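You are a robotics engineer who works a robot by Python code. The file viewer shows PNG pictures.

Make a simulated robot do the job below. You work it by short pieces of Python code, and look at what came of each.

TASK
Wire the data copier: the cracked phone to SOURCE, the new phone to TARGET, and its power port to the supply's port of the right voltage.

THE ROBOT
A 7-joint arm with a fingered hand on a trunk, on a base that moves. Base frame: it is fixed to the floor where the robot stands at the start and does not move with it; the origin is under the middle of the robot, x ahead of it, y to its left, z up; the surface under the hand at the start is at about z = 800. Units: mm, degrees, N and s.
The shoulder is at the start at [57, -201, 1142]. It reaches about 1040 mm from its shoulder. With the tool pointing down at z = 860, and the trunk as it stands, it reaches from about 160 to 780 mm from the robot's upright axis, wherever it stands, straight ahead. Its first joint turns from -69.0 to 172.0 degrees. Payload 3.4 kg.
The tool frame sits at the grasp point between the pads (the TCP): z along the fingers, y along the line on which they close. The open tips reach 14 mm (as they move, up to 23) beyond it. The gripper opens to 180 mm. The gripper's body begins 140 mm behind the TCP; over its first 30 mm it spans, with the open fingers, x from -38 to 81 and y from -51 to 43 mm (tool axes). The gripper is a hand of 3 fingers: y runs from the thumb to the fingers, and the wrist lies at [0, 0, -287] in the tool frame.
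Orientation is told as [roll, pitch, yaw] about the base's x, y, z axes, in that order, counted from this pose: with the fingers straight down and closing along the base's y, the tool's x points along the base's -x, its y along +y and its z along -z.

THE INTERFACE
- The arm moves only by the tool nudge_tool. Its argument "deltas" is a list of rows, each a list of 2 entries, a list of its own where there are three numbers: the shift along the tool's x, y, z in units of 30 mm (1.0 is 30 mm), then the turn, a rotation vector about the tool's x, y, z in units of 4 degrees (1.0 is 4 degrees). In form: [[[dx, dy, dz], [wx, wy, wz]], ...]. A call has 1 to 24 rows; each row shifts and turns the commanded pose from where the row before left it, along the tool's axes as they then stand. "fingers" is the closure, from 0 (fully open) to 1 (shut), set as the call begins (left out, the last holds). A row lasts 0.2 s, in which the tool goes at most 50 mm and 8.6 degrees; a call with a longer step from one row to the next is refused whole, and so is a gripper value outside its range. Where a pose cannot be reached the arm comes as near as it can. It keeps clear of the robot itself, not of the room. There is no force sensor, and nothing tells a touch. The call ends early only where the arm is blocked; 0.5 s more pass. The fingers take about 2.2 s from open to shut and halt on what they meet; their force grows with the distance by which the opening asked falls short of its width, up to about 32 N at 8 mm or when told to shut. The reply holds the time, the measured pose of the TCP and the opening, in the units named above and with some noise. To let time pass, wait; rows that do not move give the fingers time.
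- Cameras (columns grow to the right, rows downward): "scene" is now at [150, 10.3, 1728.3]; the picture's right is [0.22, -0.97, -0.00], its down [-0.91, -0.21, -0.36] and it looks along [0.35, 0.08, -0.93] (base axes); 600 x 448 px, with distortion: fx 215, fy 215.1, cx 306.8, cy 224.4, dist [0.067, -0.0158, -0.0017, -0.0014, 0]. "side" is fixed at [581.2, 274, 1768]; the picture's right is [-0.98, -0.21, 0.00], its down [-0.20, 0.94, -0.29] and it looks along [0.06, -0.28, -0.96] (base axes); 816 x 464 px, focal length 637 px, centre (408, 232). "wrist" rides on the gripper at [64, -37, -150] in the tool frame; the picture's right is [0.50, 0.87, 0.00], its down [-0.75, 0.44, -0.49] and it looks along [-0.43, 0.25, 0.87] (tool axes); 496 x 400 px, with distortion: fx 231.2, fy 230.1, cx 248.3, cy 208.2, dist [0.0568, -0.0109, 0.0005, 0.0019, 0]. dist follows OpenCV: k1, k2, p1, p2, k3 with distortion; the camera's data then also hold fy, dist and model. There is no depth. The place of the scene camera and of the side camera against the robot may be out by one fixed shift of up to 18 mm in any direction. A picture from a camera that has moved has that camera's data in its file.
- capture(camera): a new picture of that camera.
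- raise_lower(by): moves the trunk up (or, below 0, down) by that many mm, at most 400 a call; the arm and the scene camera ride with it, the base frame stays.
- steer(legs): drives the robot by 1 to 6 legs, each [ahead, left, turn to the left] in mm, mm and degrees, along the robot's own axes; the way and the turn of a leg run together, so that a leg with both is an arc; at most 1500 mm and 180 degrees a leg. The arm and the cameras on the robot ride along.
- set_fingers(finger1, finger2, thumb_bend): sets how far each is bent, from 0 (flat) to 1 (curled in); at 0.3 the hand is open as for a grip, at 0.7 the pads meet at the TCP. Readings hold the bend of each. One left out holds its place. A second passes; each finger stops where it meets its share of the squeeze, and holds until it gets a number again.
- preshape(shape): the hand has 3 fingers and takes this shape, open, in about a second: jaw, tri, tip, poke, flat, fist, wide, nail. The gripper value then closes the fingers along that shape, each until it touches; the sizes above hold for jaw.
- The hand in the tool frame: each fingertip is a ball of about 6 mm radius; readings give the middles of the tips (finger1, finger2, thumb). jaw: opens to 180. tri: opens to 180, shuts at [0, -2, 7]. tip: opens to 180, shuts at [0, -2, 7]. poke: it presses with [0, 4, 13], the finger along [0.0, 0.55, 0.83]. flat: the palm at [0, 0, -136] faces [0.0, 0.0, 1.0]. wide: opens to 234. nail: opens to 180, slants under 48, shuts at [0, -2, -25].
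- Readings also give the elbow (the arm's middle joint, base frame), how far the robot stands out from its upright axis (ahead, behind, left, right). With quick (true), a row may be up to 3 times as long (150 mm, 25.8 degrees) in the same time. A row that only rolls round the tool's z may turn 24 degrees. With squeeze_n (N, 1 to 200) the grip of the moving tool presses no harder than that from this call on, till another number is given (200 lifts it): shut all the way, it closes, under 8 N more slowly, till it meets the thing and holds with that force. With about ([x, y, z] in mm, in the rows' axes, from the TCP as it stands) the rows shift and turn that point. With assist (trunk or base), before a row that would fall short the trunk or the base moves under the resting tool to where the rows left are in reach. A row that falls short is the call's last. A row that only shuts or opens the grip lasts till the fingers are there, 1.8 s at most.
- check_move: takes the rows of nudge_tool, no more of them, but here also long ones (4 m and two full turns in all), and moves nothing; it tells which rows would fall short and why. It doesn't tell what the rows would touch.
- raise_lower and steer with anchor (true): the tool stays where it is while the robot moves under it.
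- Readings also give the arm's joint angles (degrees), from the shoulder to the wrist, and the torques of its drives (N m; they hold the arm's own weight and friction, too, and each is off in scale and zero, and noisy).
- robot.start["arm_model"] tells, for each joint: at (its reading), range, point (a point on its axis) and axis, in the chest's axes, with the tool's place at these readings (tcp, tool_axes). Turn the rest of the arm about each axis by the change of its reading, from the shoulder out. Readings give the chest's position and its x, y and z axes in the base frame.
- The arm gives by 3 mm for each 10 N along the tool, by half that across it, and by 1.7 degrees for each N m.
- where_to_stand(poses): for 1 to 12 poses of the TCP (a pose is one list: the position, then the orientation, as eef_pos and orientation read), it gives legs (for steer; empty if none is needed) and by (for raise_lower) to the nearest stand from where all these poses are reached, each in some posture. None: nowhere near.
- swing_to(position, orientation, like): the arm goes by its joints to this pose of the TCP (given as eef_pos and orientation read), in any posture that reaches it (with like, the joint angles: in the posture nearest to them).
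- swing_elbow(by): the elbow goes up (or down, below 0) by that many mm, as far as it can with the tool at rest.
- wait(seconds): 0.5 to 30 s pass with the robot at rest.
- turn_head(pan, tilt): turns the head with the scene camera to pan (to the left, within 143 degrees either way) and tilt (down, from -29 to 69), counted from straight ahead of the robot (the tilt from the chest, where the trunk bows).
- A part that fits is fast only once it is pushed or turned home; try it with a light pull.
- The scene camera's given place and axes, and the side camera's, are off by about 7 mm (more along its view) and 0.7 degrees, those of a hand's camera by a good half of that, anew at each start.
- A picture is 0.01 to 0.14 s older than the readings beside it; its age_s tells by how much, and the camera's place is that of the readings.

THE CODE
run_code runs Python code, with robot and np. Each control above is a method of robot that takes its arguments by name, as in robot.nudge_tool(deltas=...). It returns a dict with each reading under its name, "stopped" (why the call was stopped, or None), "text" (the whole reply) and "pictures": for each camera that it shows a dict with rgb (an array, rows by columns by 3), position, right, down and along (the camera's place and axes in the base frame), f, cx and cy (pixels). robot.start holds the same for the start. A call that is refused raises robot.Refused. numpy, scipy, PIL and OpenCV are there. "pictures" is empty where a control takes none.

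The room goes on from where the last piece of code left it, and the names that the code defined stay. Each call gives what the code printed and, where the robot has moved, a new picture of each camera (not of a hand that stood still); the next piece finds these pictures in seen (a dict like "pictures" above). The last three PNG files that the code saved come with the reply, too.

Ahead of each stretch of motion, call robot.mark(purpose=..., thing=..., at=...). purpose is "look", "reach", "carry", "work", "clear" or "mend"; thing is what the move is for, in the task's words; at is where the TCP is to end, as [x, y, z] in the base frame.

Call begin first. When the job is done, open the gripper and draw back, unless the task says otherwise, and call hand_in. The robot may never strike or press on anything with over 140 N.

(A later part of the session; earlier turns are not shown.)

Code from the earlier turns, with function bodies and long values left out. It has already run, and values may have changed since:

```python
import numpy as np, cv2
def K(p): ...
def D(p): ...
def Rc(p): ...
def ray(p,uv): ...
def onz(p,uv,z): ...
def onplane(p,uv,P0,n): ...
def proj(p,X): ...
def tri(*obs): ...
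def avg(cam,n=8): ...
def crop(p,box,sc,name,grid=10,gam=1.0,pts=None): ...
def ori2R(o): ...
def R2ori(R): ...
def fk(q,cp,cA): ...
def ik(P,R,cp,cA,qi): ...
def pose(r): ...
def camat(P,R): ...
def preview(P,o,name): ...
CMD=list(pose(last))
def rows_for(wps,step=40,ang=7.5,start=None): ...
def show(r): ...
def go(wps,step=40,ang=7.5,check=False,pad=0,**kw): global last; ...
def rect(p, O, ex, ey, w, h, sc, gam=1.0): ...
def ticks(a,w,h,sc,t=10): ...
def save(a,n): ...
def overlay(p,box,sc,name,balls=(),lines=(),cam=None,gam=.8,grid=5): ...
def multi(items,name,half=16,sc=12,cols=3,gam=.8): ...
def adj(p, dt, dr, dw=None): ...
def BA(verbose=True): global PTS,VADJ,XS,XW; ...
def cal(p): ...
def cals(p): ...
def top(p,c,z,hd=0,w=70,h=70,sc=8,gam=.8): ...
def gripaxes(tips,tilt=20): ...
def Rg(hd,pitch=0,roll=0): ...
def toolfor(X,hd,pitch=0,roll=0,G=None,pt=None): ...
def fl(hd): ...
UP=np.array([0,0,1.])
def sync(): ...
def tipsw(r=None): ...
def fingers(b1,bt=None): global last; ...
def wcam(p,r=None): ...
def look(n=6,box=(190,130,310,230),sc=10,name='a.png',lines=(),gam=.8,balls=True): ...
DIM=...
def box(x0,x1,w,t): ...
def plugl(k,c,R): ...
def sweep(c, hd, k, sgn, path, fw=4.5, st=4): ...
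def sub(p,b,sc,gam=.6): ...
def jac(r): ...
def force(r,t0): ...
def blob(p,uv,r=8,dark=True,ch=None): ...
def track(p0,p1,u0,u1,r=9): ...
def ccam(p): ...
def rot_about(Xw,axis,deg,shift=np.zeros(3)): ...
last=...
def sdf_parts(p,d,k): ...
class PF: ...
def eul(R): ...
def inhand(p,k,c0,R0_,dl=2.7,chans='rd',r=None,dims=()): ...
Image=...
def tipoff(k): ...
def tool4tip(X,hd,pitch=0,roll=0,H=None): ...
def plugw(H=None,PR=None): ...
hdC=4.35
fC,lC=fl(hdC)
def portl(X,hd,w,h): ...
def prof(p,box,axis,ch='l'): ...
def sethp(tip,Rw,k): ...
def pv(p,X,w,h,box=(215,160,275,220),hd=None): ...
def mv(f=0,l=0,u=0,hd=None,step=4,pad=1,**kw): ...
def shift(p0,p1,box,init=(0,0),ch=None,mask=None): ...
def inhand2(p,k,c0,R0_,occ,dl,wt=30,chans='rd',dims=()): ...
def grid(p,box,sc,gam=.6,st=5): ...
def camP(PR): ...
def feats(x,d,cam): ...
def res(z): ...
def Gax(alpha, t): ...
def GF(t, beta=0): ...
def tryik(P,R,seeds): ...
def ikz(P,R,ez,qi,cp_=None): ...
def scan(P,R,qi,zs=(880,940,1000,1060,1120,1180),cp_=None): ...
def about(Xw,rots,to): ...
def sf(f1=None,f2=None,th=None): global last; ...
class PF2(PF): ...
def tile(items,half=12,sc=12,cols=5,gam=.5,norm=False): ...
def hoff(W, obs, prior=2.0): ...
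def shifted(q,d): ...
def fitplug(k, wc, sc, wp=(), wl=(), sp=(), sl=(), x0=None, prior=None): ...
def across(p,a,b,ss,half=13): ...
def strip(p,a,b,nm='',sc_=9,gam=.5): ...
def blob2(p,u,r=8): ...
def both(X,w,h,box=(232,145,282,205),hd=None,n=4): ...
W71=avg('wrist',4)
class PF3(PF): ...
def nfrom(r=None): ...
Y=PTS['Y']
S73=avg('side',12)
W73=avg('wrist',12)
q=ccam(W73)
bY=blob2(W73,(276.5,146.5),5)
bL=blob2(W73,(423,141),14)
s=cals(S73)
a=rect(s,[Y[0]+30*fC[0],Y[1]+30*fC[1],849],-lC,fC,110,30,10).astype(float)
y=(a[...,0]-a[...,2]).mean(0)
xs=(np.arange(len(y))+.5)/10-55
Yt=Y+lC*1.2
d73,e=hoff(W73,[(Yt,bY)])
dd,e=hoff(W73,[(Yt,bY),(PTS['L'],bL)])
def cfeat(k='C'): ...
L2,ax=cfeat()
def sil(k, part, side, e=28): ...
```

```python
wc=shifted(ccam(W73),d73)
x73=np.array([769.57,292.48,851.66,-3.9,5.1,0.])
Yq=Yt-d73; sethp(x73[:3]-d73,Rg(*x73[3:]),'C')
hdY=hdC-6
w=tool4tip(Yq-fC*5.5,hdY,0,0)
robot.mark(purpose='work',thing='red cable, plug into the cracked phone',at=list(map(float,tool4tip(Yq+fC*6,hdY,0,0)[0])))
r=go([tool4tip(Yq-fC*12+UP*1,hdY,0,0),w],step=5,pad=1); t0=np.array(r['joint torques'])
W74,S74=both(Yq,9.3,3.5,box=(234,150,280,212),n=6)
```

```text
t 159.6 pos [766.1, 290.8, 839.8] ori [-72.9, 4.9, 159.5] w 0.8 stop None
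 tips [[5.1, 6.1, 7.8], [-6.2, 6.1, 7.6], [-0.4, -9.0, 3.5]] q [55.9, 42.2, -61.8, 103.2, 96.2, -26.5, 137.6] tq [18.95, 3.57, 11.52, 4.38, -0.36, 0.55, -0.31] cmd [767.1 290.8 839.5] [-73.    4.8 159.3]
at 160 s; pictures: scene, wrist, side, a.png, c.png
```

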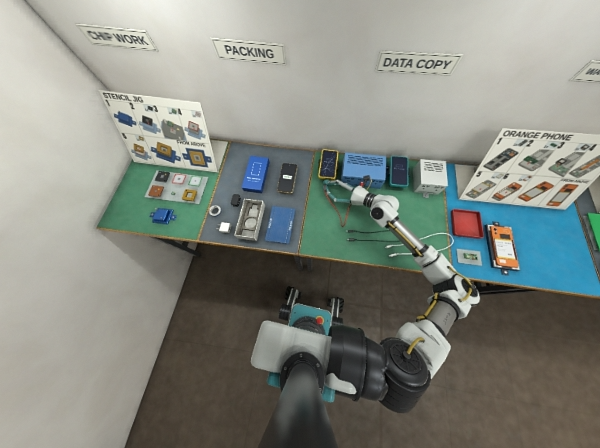

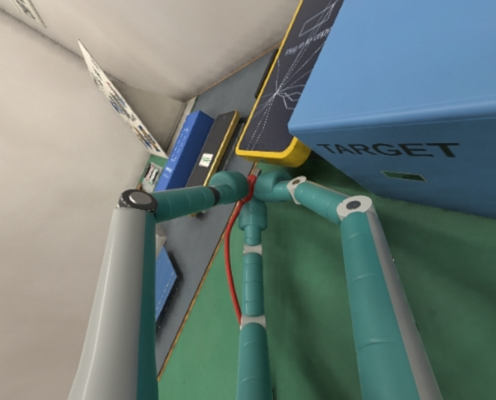

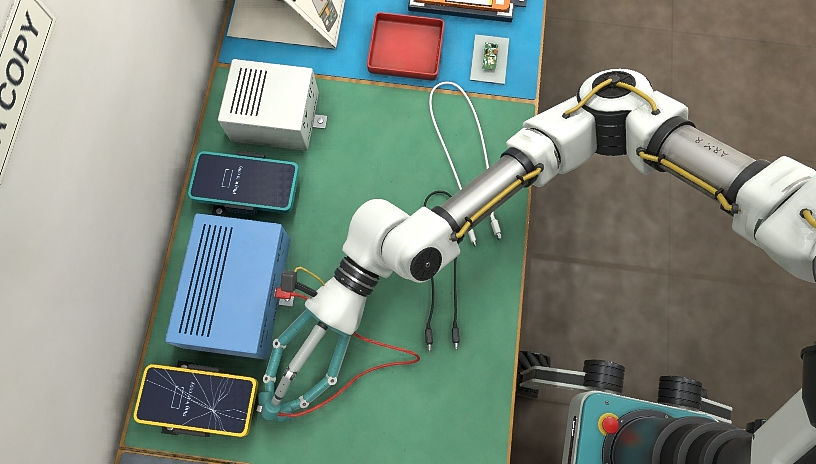

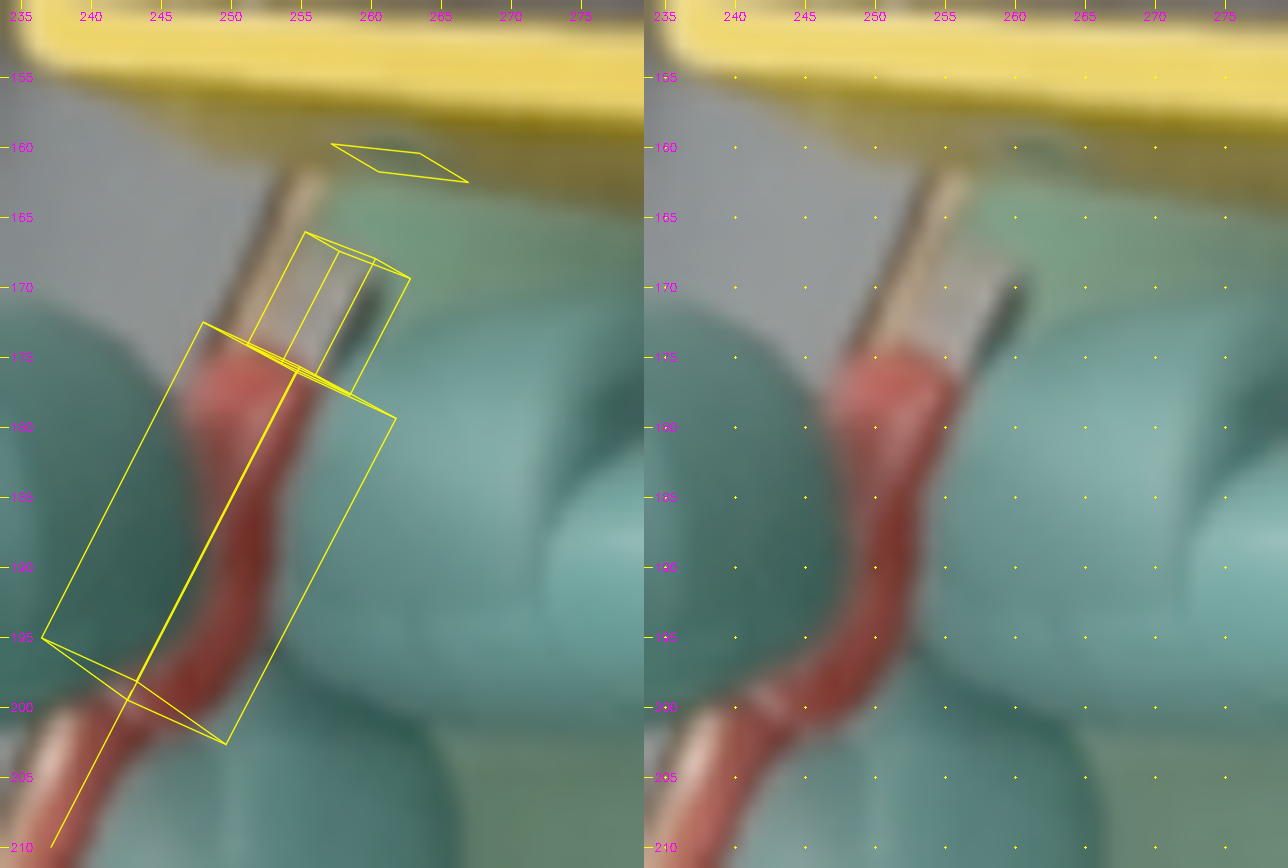

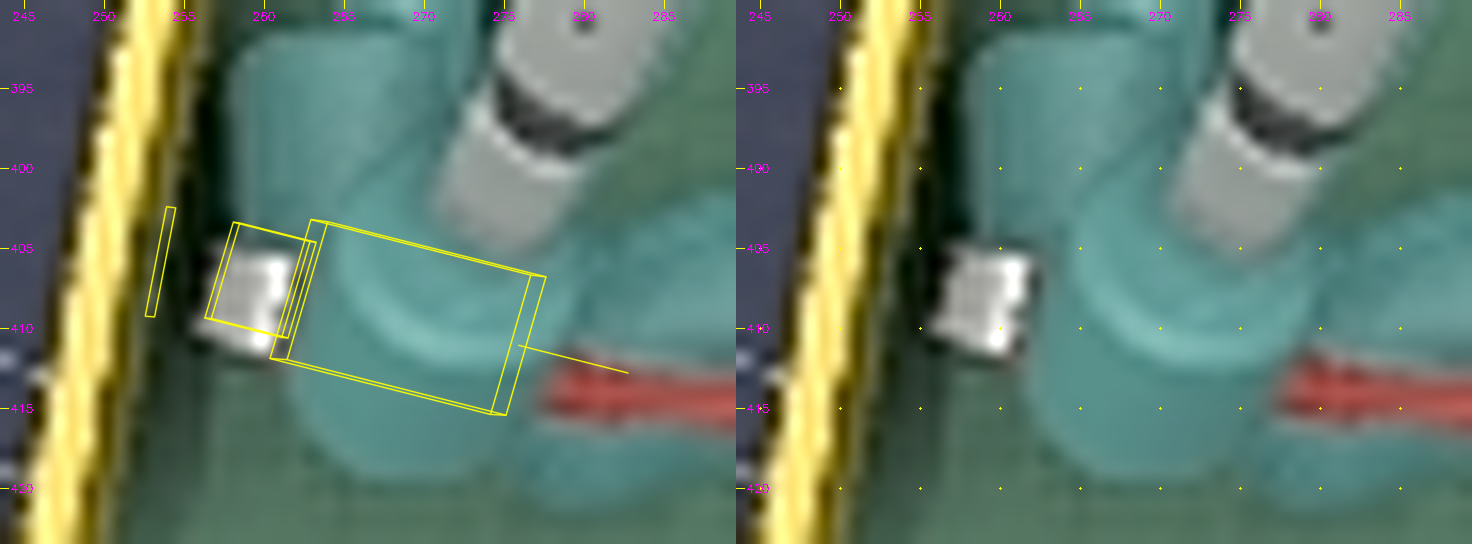

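```python
r=mv(9,0,0,step=2.3); print(force(r,t0))
W75,S75=both(Yq,9.3,3.5,box=(234,150,280,212),n=4)
```

```text
t 160.7 pos [772.8, 291.0, 839.0] ori [-72.9, 4.9, 159.6] w 0.4 stop None
 tips [[5.6, 5.4, 6.7], [-6.5, 5.7, 8.4], [-0.4, -9.0, 3.5]] q [56.2, 41.2, -61.2, 101.5, 97.5, -27.6, 136.1] tq [19.9, 4.32, 12.59, 2.55, -0.74, 1.13, -0.26] cmd [776.  291.5 839.5] [-73.    4.8 159.3]
(array([-3.7,  0.1,  0.6]), array([ 0.2, -0.1,  0.2, -0.2,  0.1, -0. ,  0.1]))
at 161 s; pictures: scene, wrist, side, a.png, c.png
```

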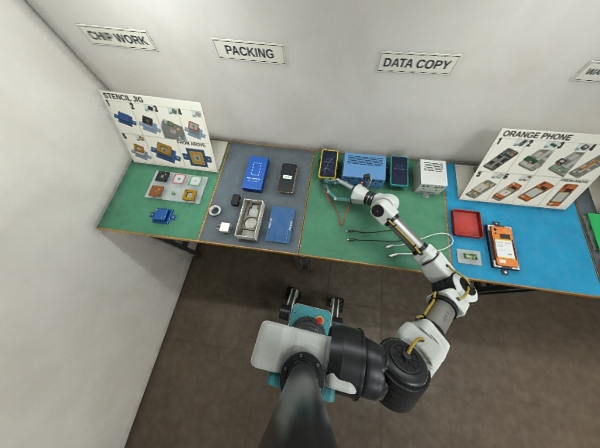

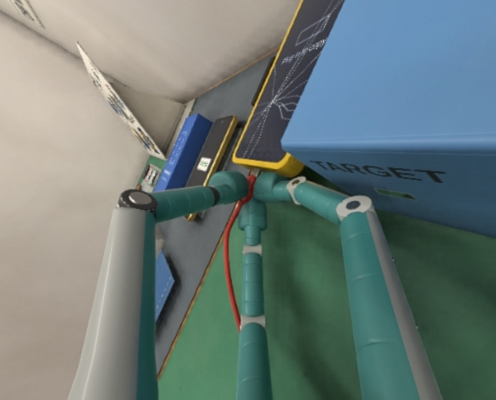

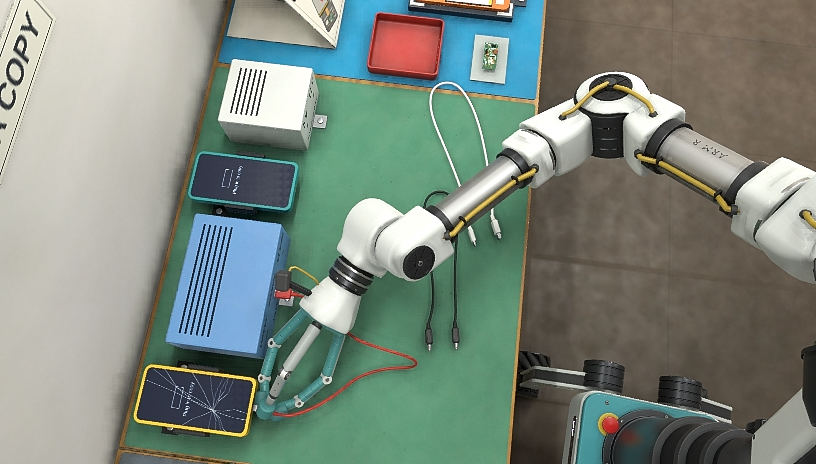

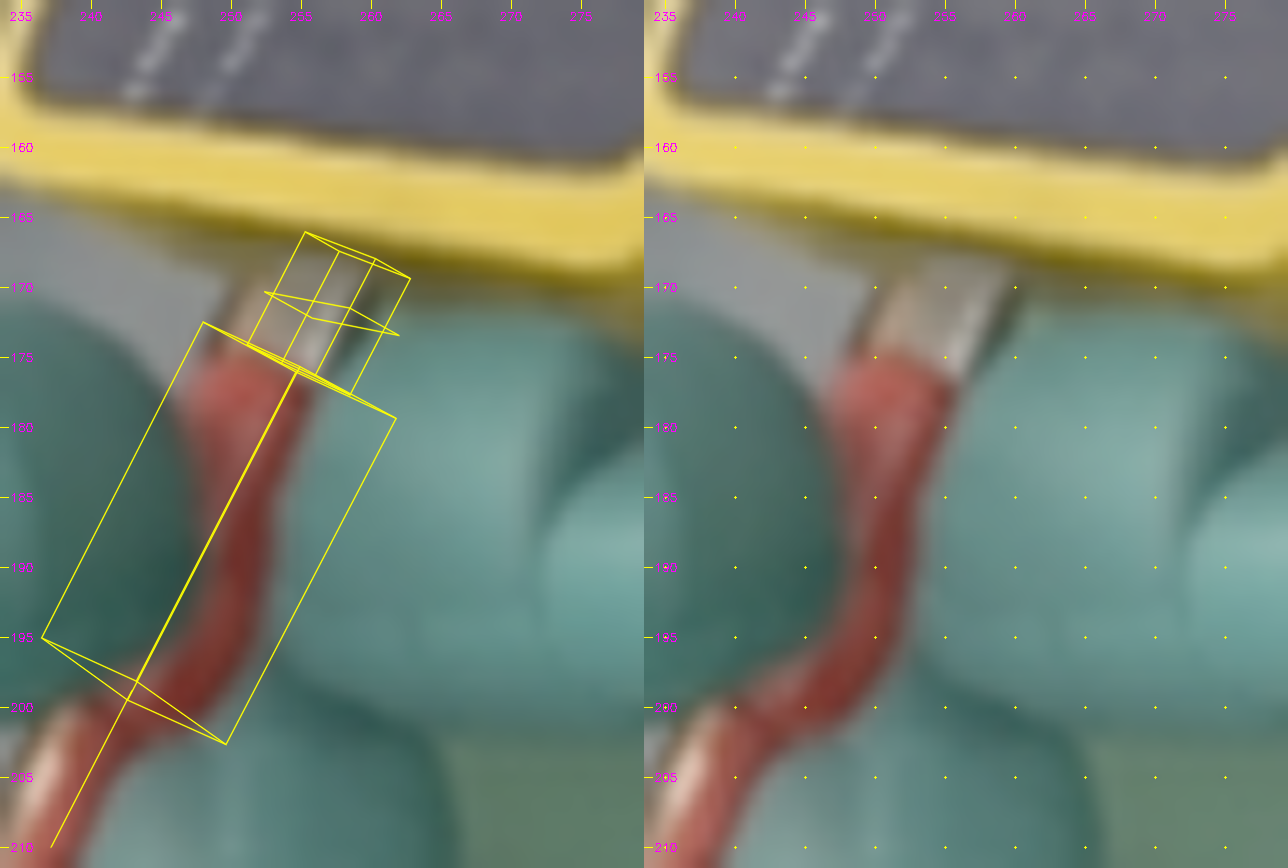

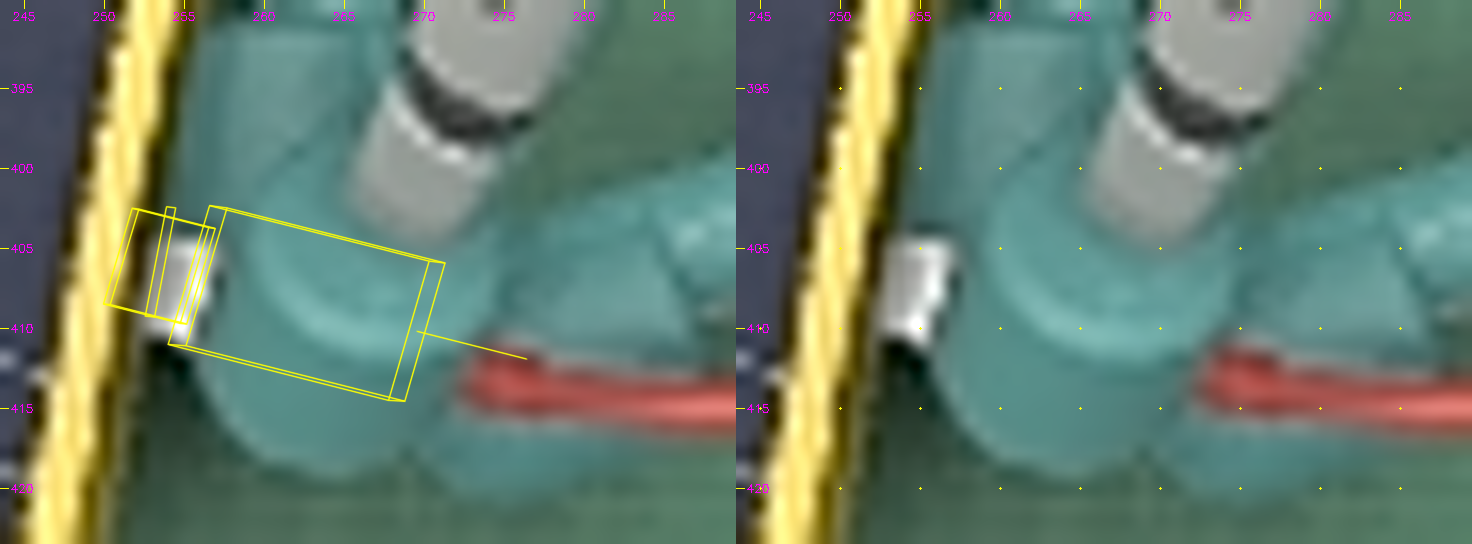

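```python
s=cals(S75)
save(np.hstack([top(s,[785,255],z_,hd=4.35,w=150,h=70,sc=6) for z_ in (843,)]),'a.png')
# finger1 joints by triangulation
wc=shifted(ccam(W75),d73+fC*(-2))
save(grid(S75,(240,325,300,425),10,.8),'b.png')
```

```text
at 161 s; pictures: a.png, b.png
```

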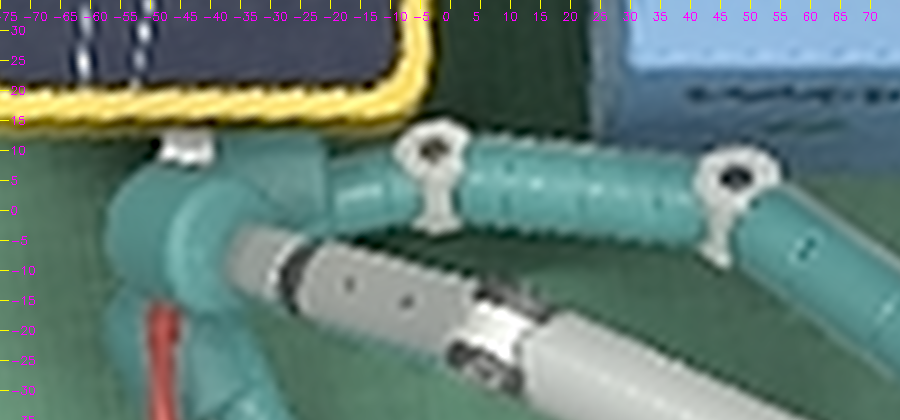

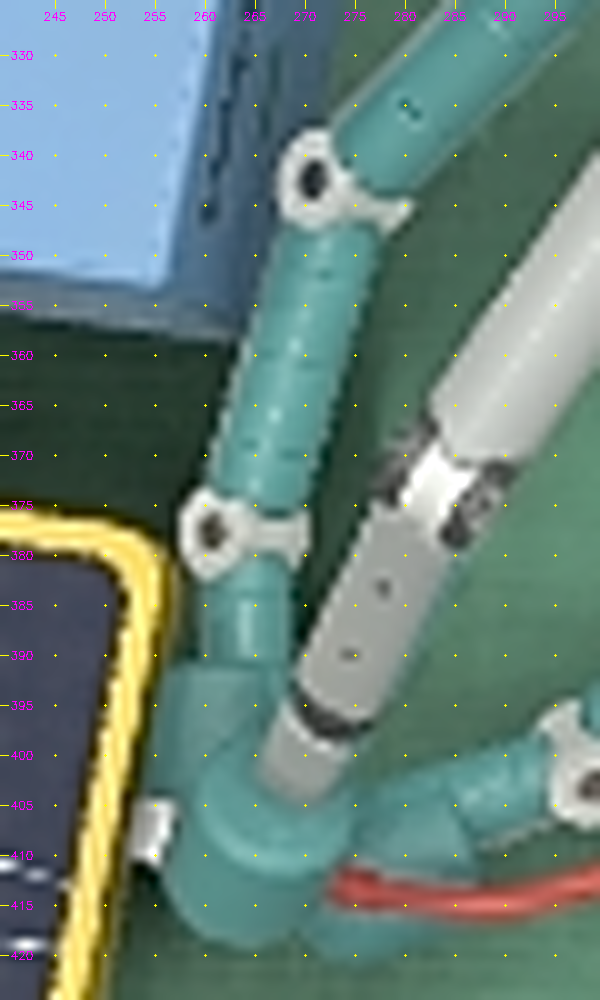

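```python
r=mv(4,-.5,0,step=1.4); print(force(r,t0))
W76,S76=both(Yq,9.3,3.5,box=(234,150,280,212),n=4)
```

```text
t 161.8 pos [776.4, 292.1, 838.9] ori [-72.9, 4.7, 159.7] w 0.2 stop None
 tips [[6.3, 7.4, 8.5], [-4.9, 7.3, 6.7], [0.3, -5.7, 4.5]] q [56.3, 40.7, -60.9, 100.6, 98.2, -28.1, 135.3] tq [20.58, 4.11, 13.64, 1.71, -1.01, 1.89, -0.29] cmd [780.1 291.3 839.5] [-73.    4.8 159.3]
(array([-7.5, -1.4,  0.5]), array([-0.3, -0. ,  0.2, -0.2,  0.1,  0. ,  0. ]))
at 162 s; pictures: scene, wrist, side, a.png, c.png
```

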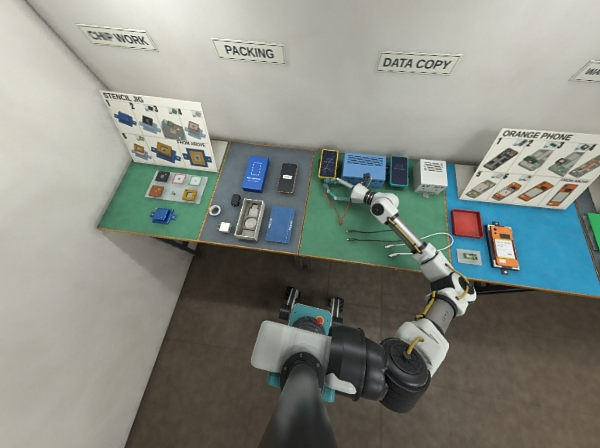

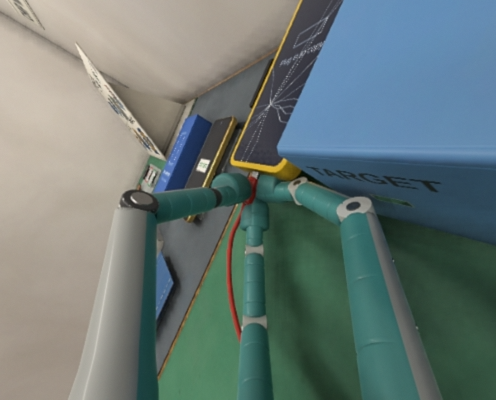

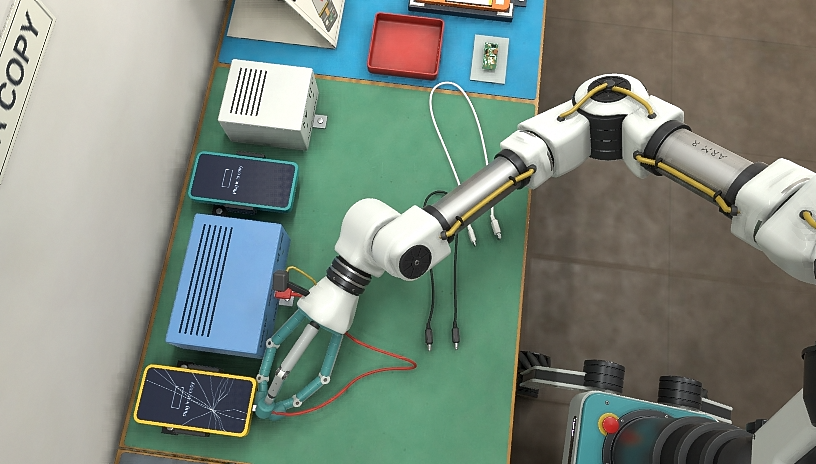

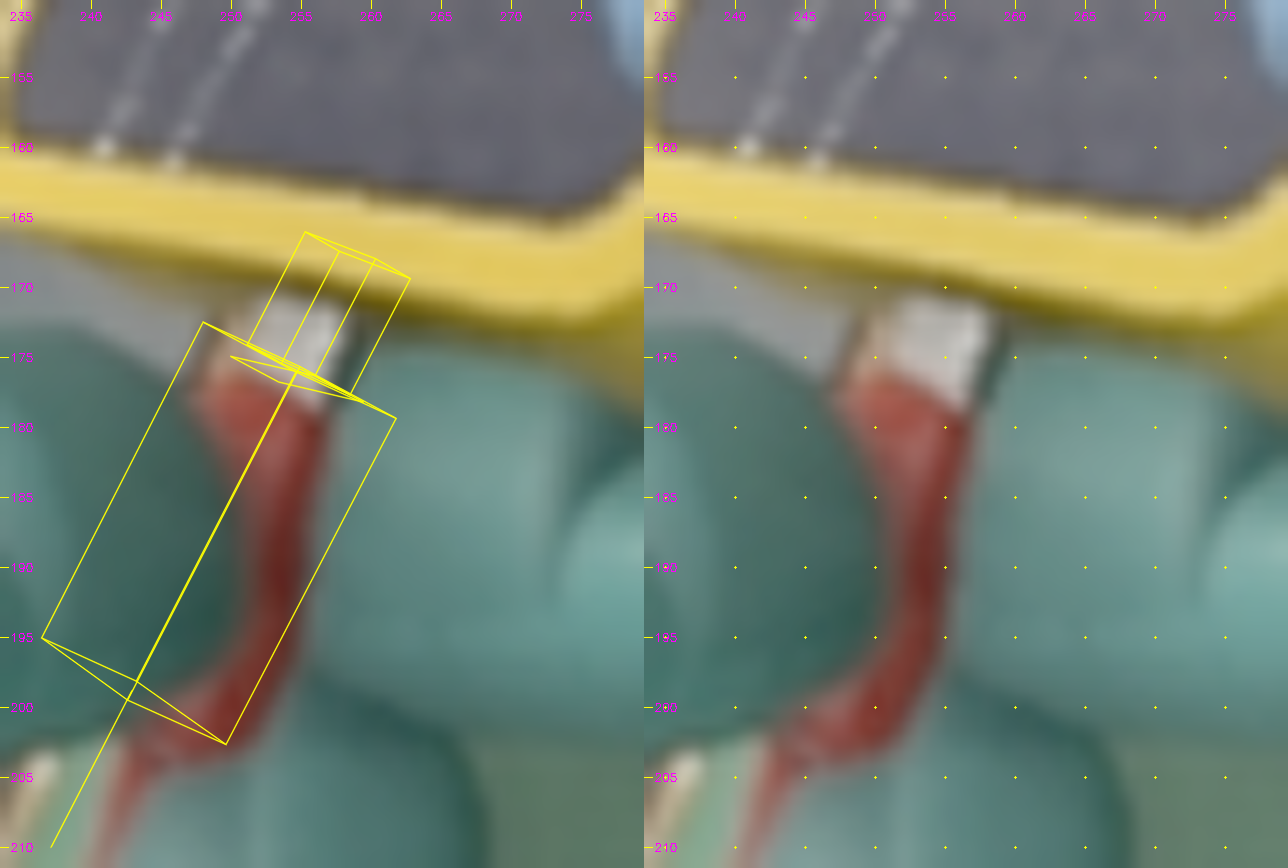

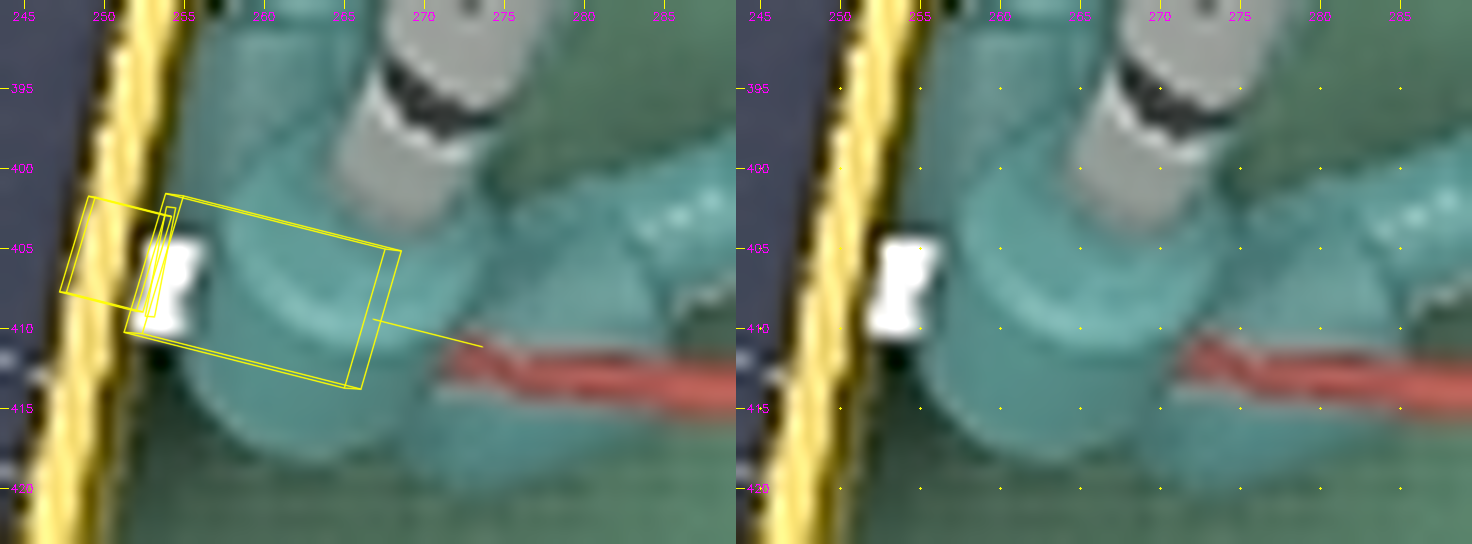

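```python
import inspect
print(Yq,Yt,hdY,plugw())
W,S=both(Yq,9.3,3.5,box=(222,135,292,215),hd=hdY)
print(force(robot.start if False else last,t0))
Image.fromarray(np.clip(W['rgb'],0,255).astype(np.uint8)).resize((992,800)).save('w.png')
```

```text
[794.86 297.58 840.64] [793.14 299.51 842.9 ] -1.6500000000000004 (array([802.38, 297.65, 840.64]), array([-1.65, -0.  ,  0.  ]))
(array([-7.5, -1.4,  0.5]), array([-0.3, -0. ,  0.2, -0.2,  0.1,  0. ,  0. ]))
at 162 s; pictures: a.png, c.png, w.png
```

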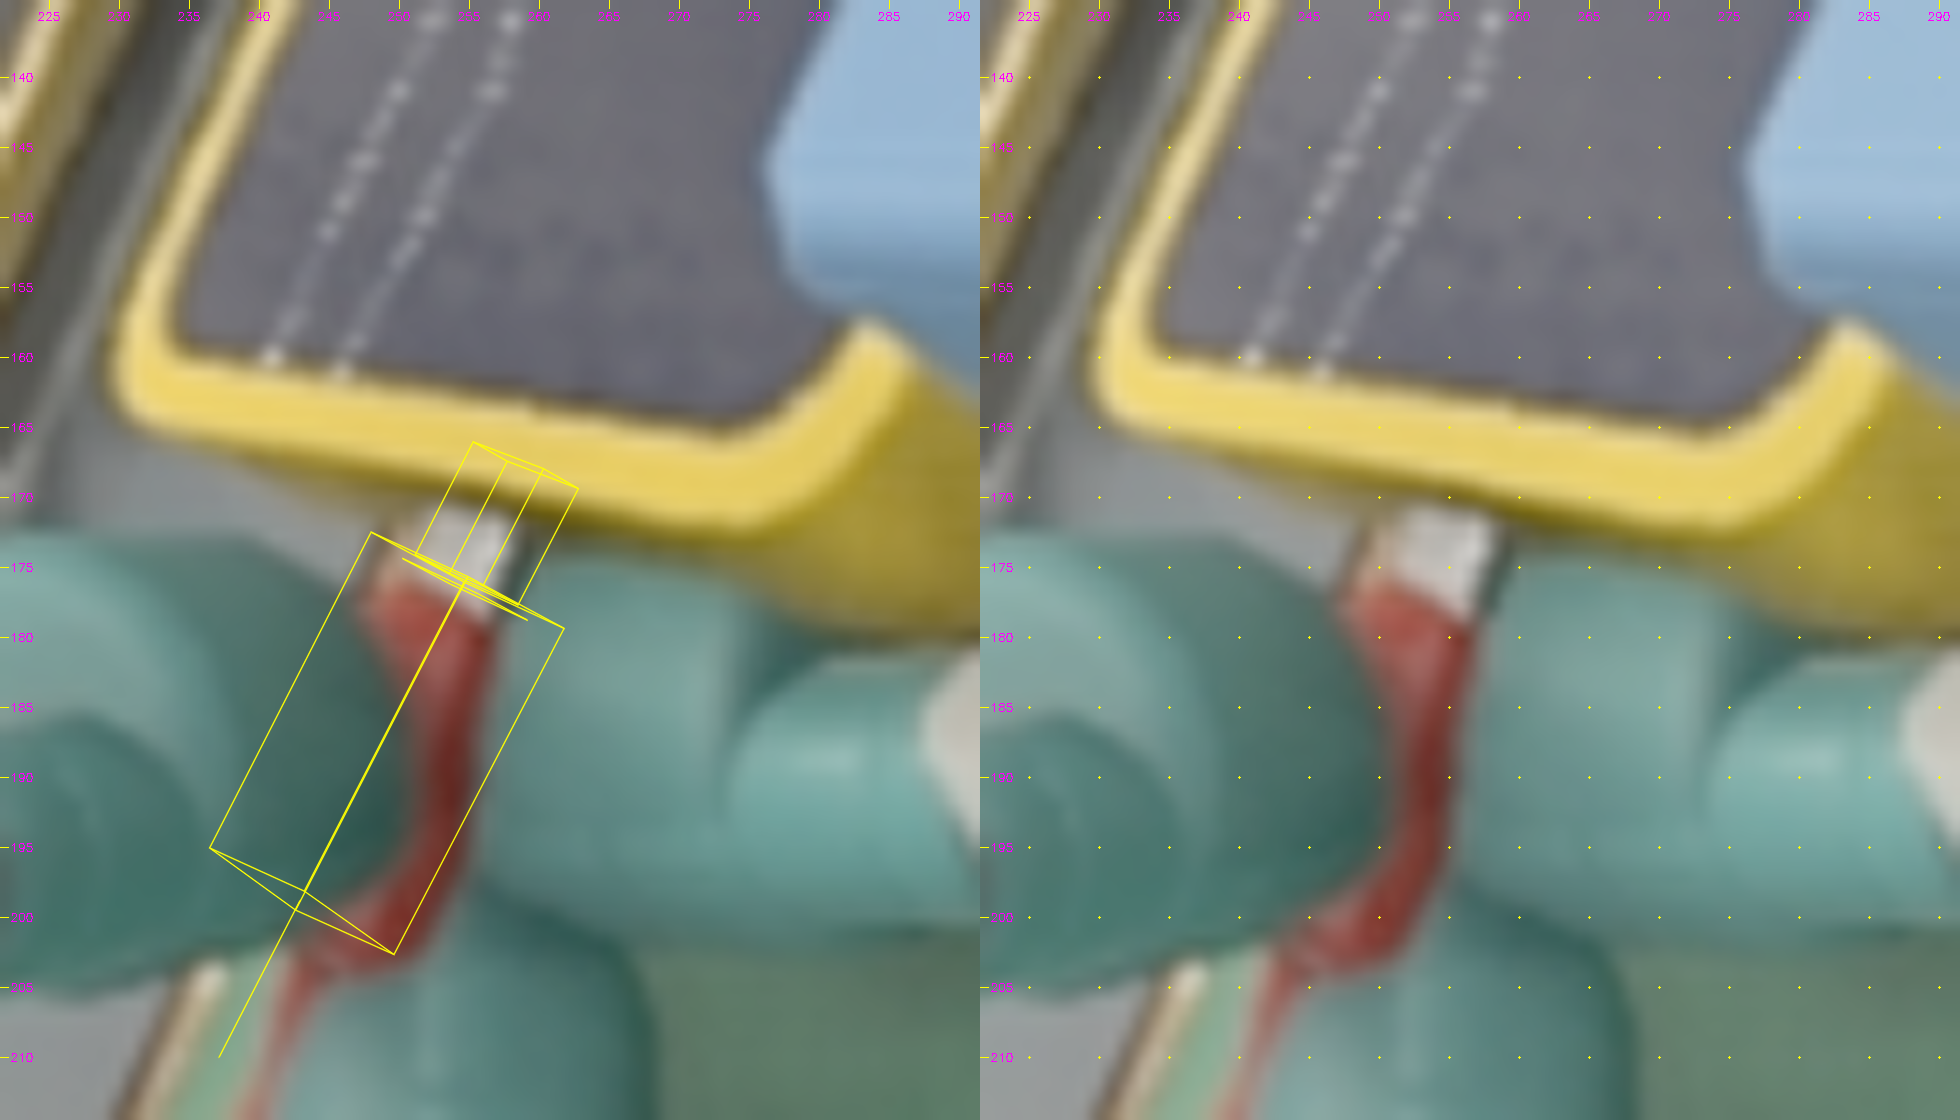

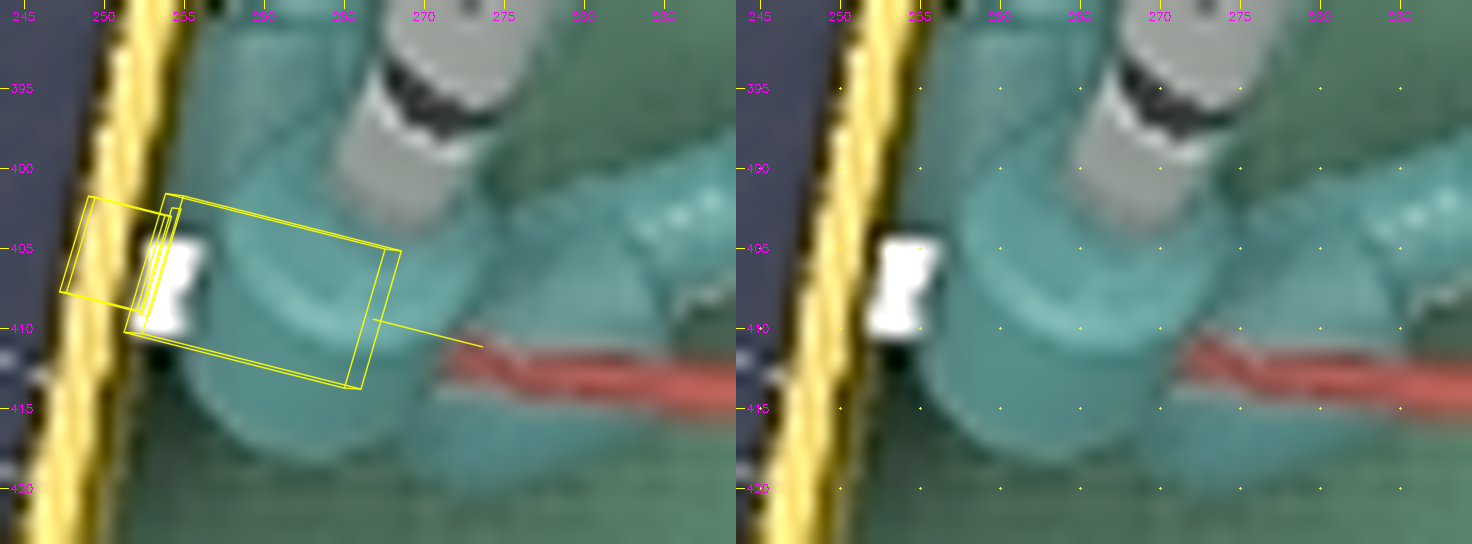

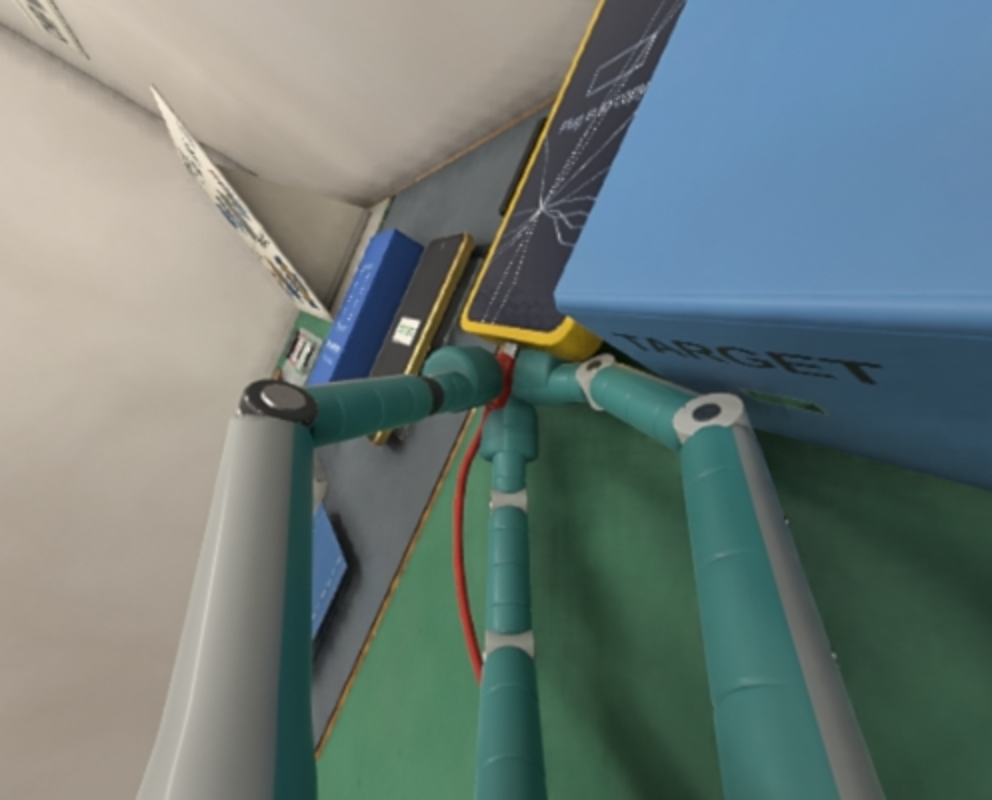

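```python
q=ccam(W)
def iang(cam,X,hd,pitch):
    a,b=proj(cam,[X,X+Rg(hd,pitch,0)[:,0]*5]); return np.degrees(np.arctan2(b[0]-a[0],a[1]-b[1]))
for hd_,p_ in [(hdC,0),(hdY,0),(hdC,5),(hdC-3,5)]: print(hd_,p_,iang(q,Yq,hd_,p_))
print(q['position']-Yq, np.degrees(np.arctan2((q['position']-Yq)[2],np.hypot(*(q['position']-Yq)[:2]))))
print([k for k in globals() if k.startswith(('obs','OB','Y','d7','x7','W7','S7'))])
save(np.hstack([grid(W,(238,165,268,215),22,.6),grid(W,(238,165,268,215),22,1.2)]),'a.png')
```

```text
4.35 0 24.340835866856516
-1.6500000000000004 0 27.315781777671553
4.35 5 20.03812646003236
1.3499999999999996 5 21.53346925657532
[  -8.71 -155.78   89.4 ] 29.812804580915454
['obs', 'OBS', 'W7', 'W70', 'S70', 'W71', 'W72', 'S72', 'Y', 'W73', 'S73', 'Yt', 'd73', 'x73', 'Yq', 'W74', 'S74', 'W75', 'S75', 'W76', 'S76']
at 162 s; pictures: a.png
```

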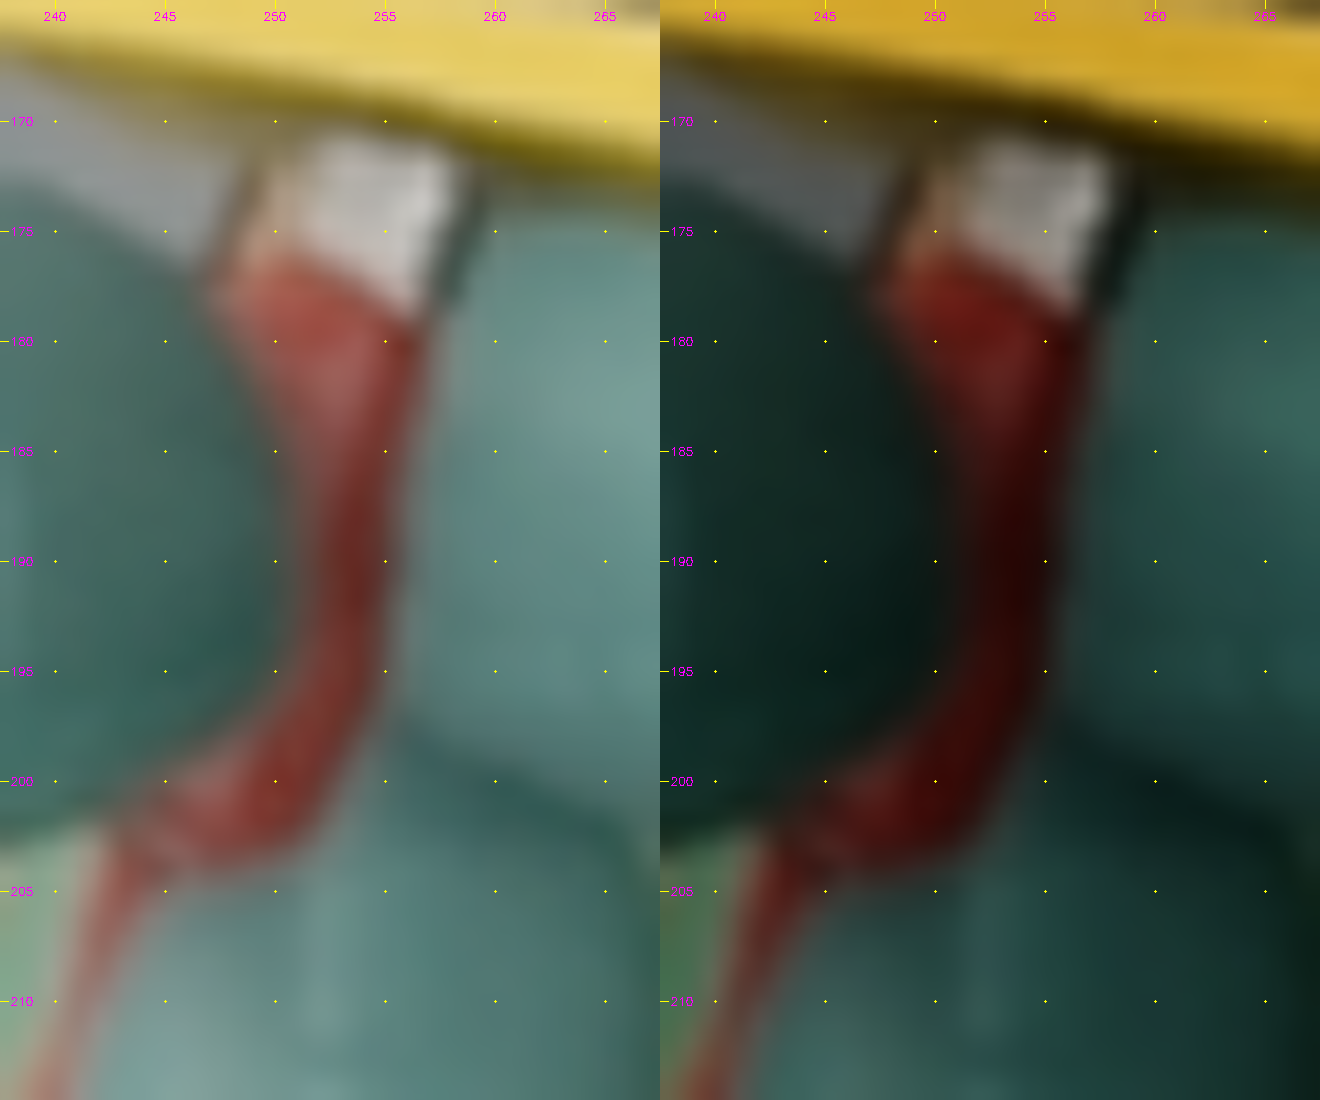

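```python
robot.mark(purpose="work",thing="red cable, plug into the cracked phone",at=[float(v) for v in CMD[0]+fC*5])
X=plugw()[0]
r=go([tool4tip(X+fC*0.5,hdY+1,-8,0)],step=3,ang=2.5,pad=2)
print(force(r,t0),r['fingertips'])
W77,S77=both(Yq,9.3,3.5,box=(222,135,292,215),hd=hdY)
```

```text
t 163.3 pos [775.8, 290.1, 842.1] ori [-70.5, -2.9, 160.6] w 0.1 stop None
 tips [[4.3, 6.1, 7.4], [-5.8, 5.5, 6.9], [0.2, -7.0, 4.0]] q [59.0, 39.8, -60.6, 97.9, 102.3, -34.1, 139.9] tq [21.74, 4.27, 13.44, 0.63, -1.19, 1.96, -0.27] cmd [780.7 291.  842.6] [-70.4  -2.7 160.4]
(array([-8.2, -1. ,  1.3]), array([ 1.2, -0.4,  0.2, -0.7,  0.2, -0. ,  0. ])) [[4.3, 6.1, 7.4], [-5.8, 5.5, 6.9], [0.2, -7.0, 4.0]]
at 163 s; pictures: scene, wrist, side, a.png, c.png
```

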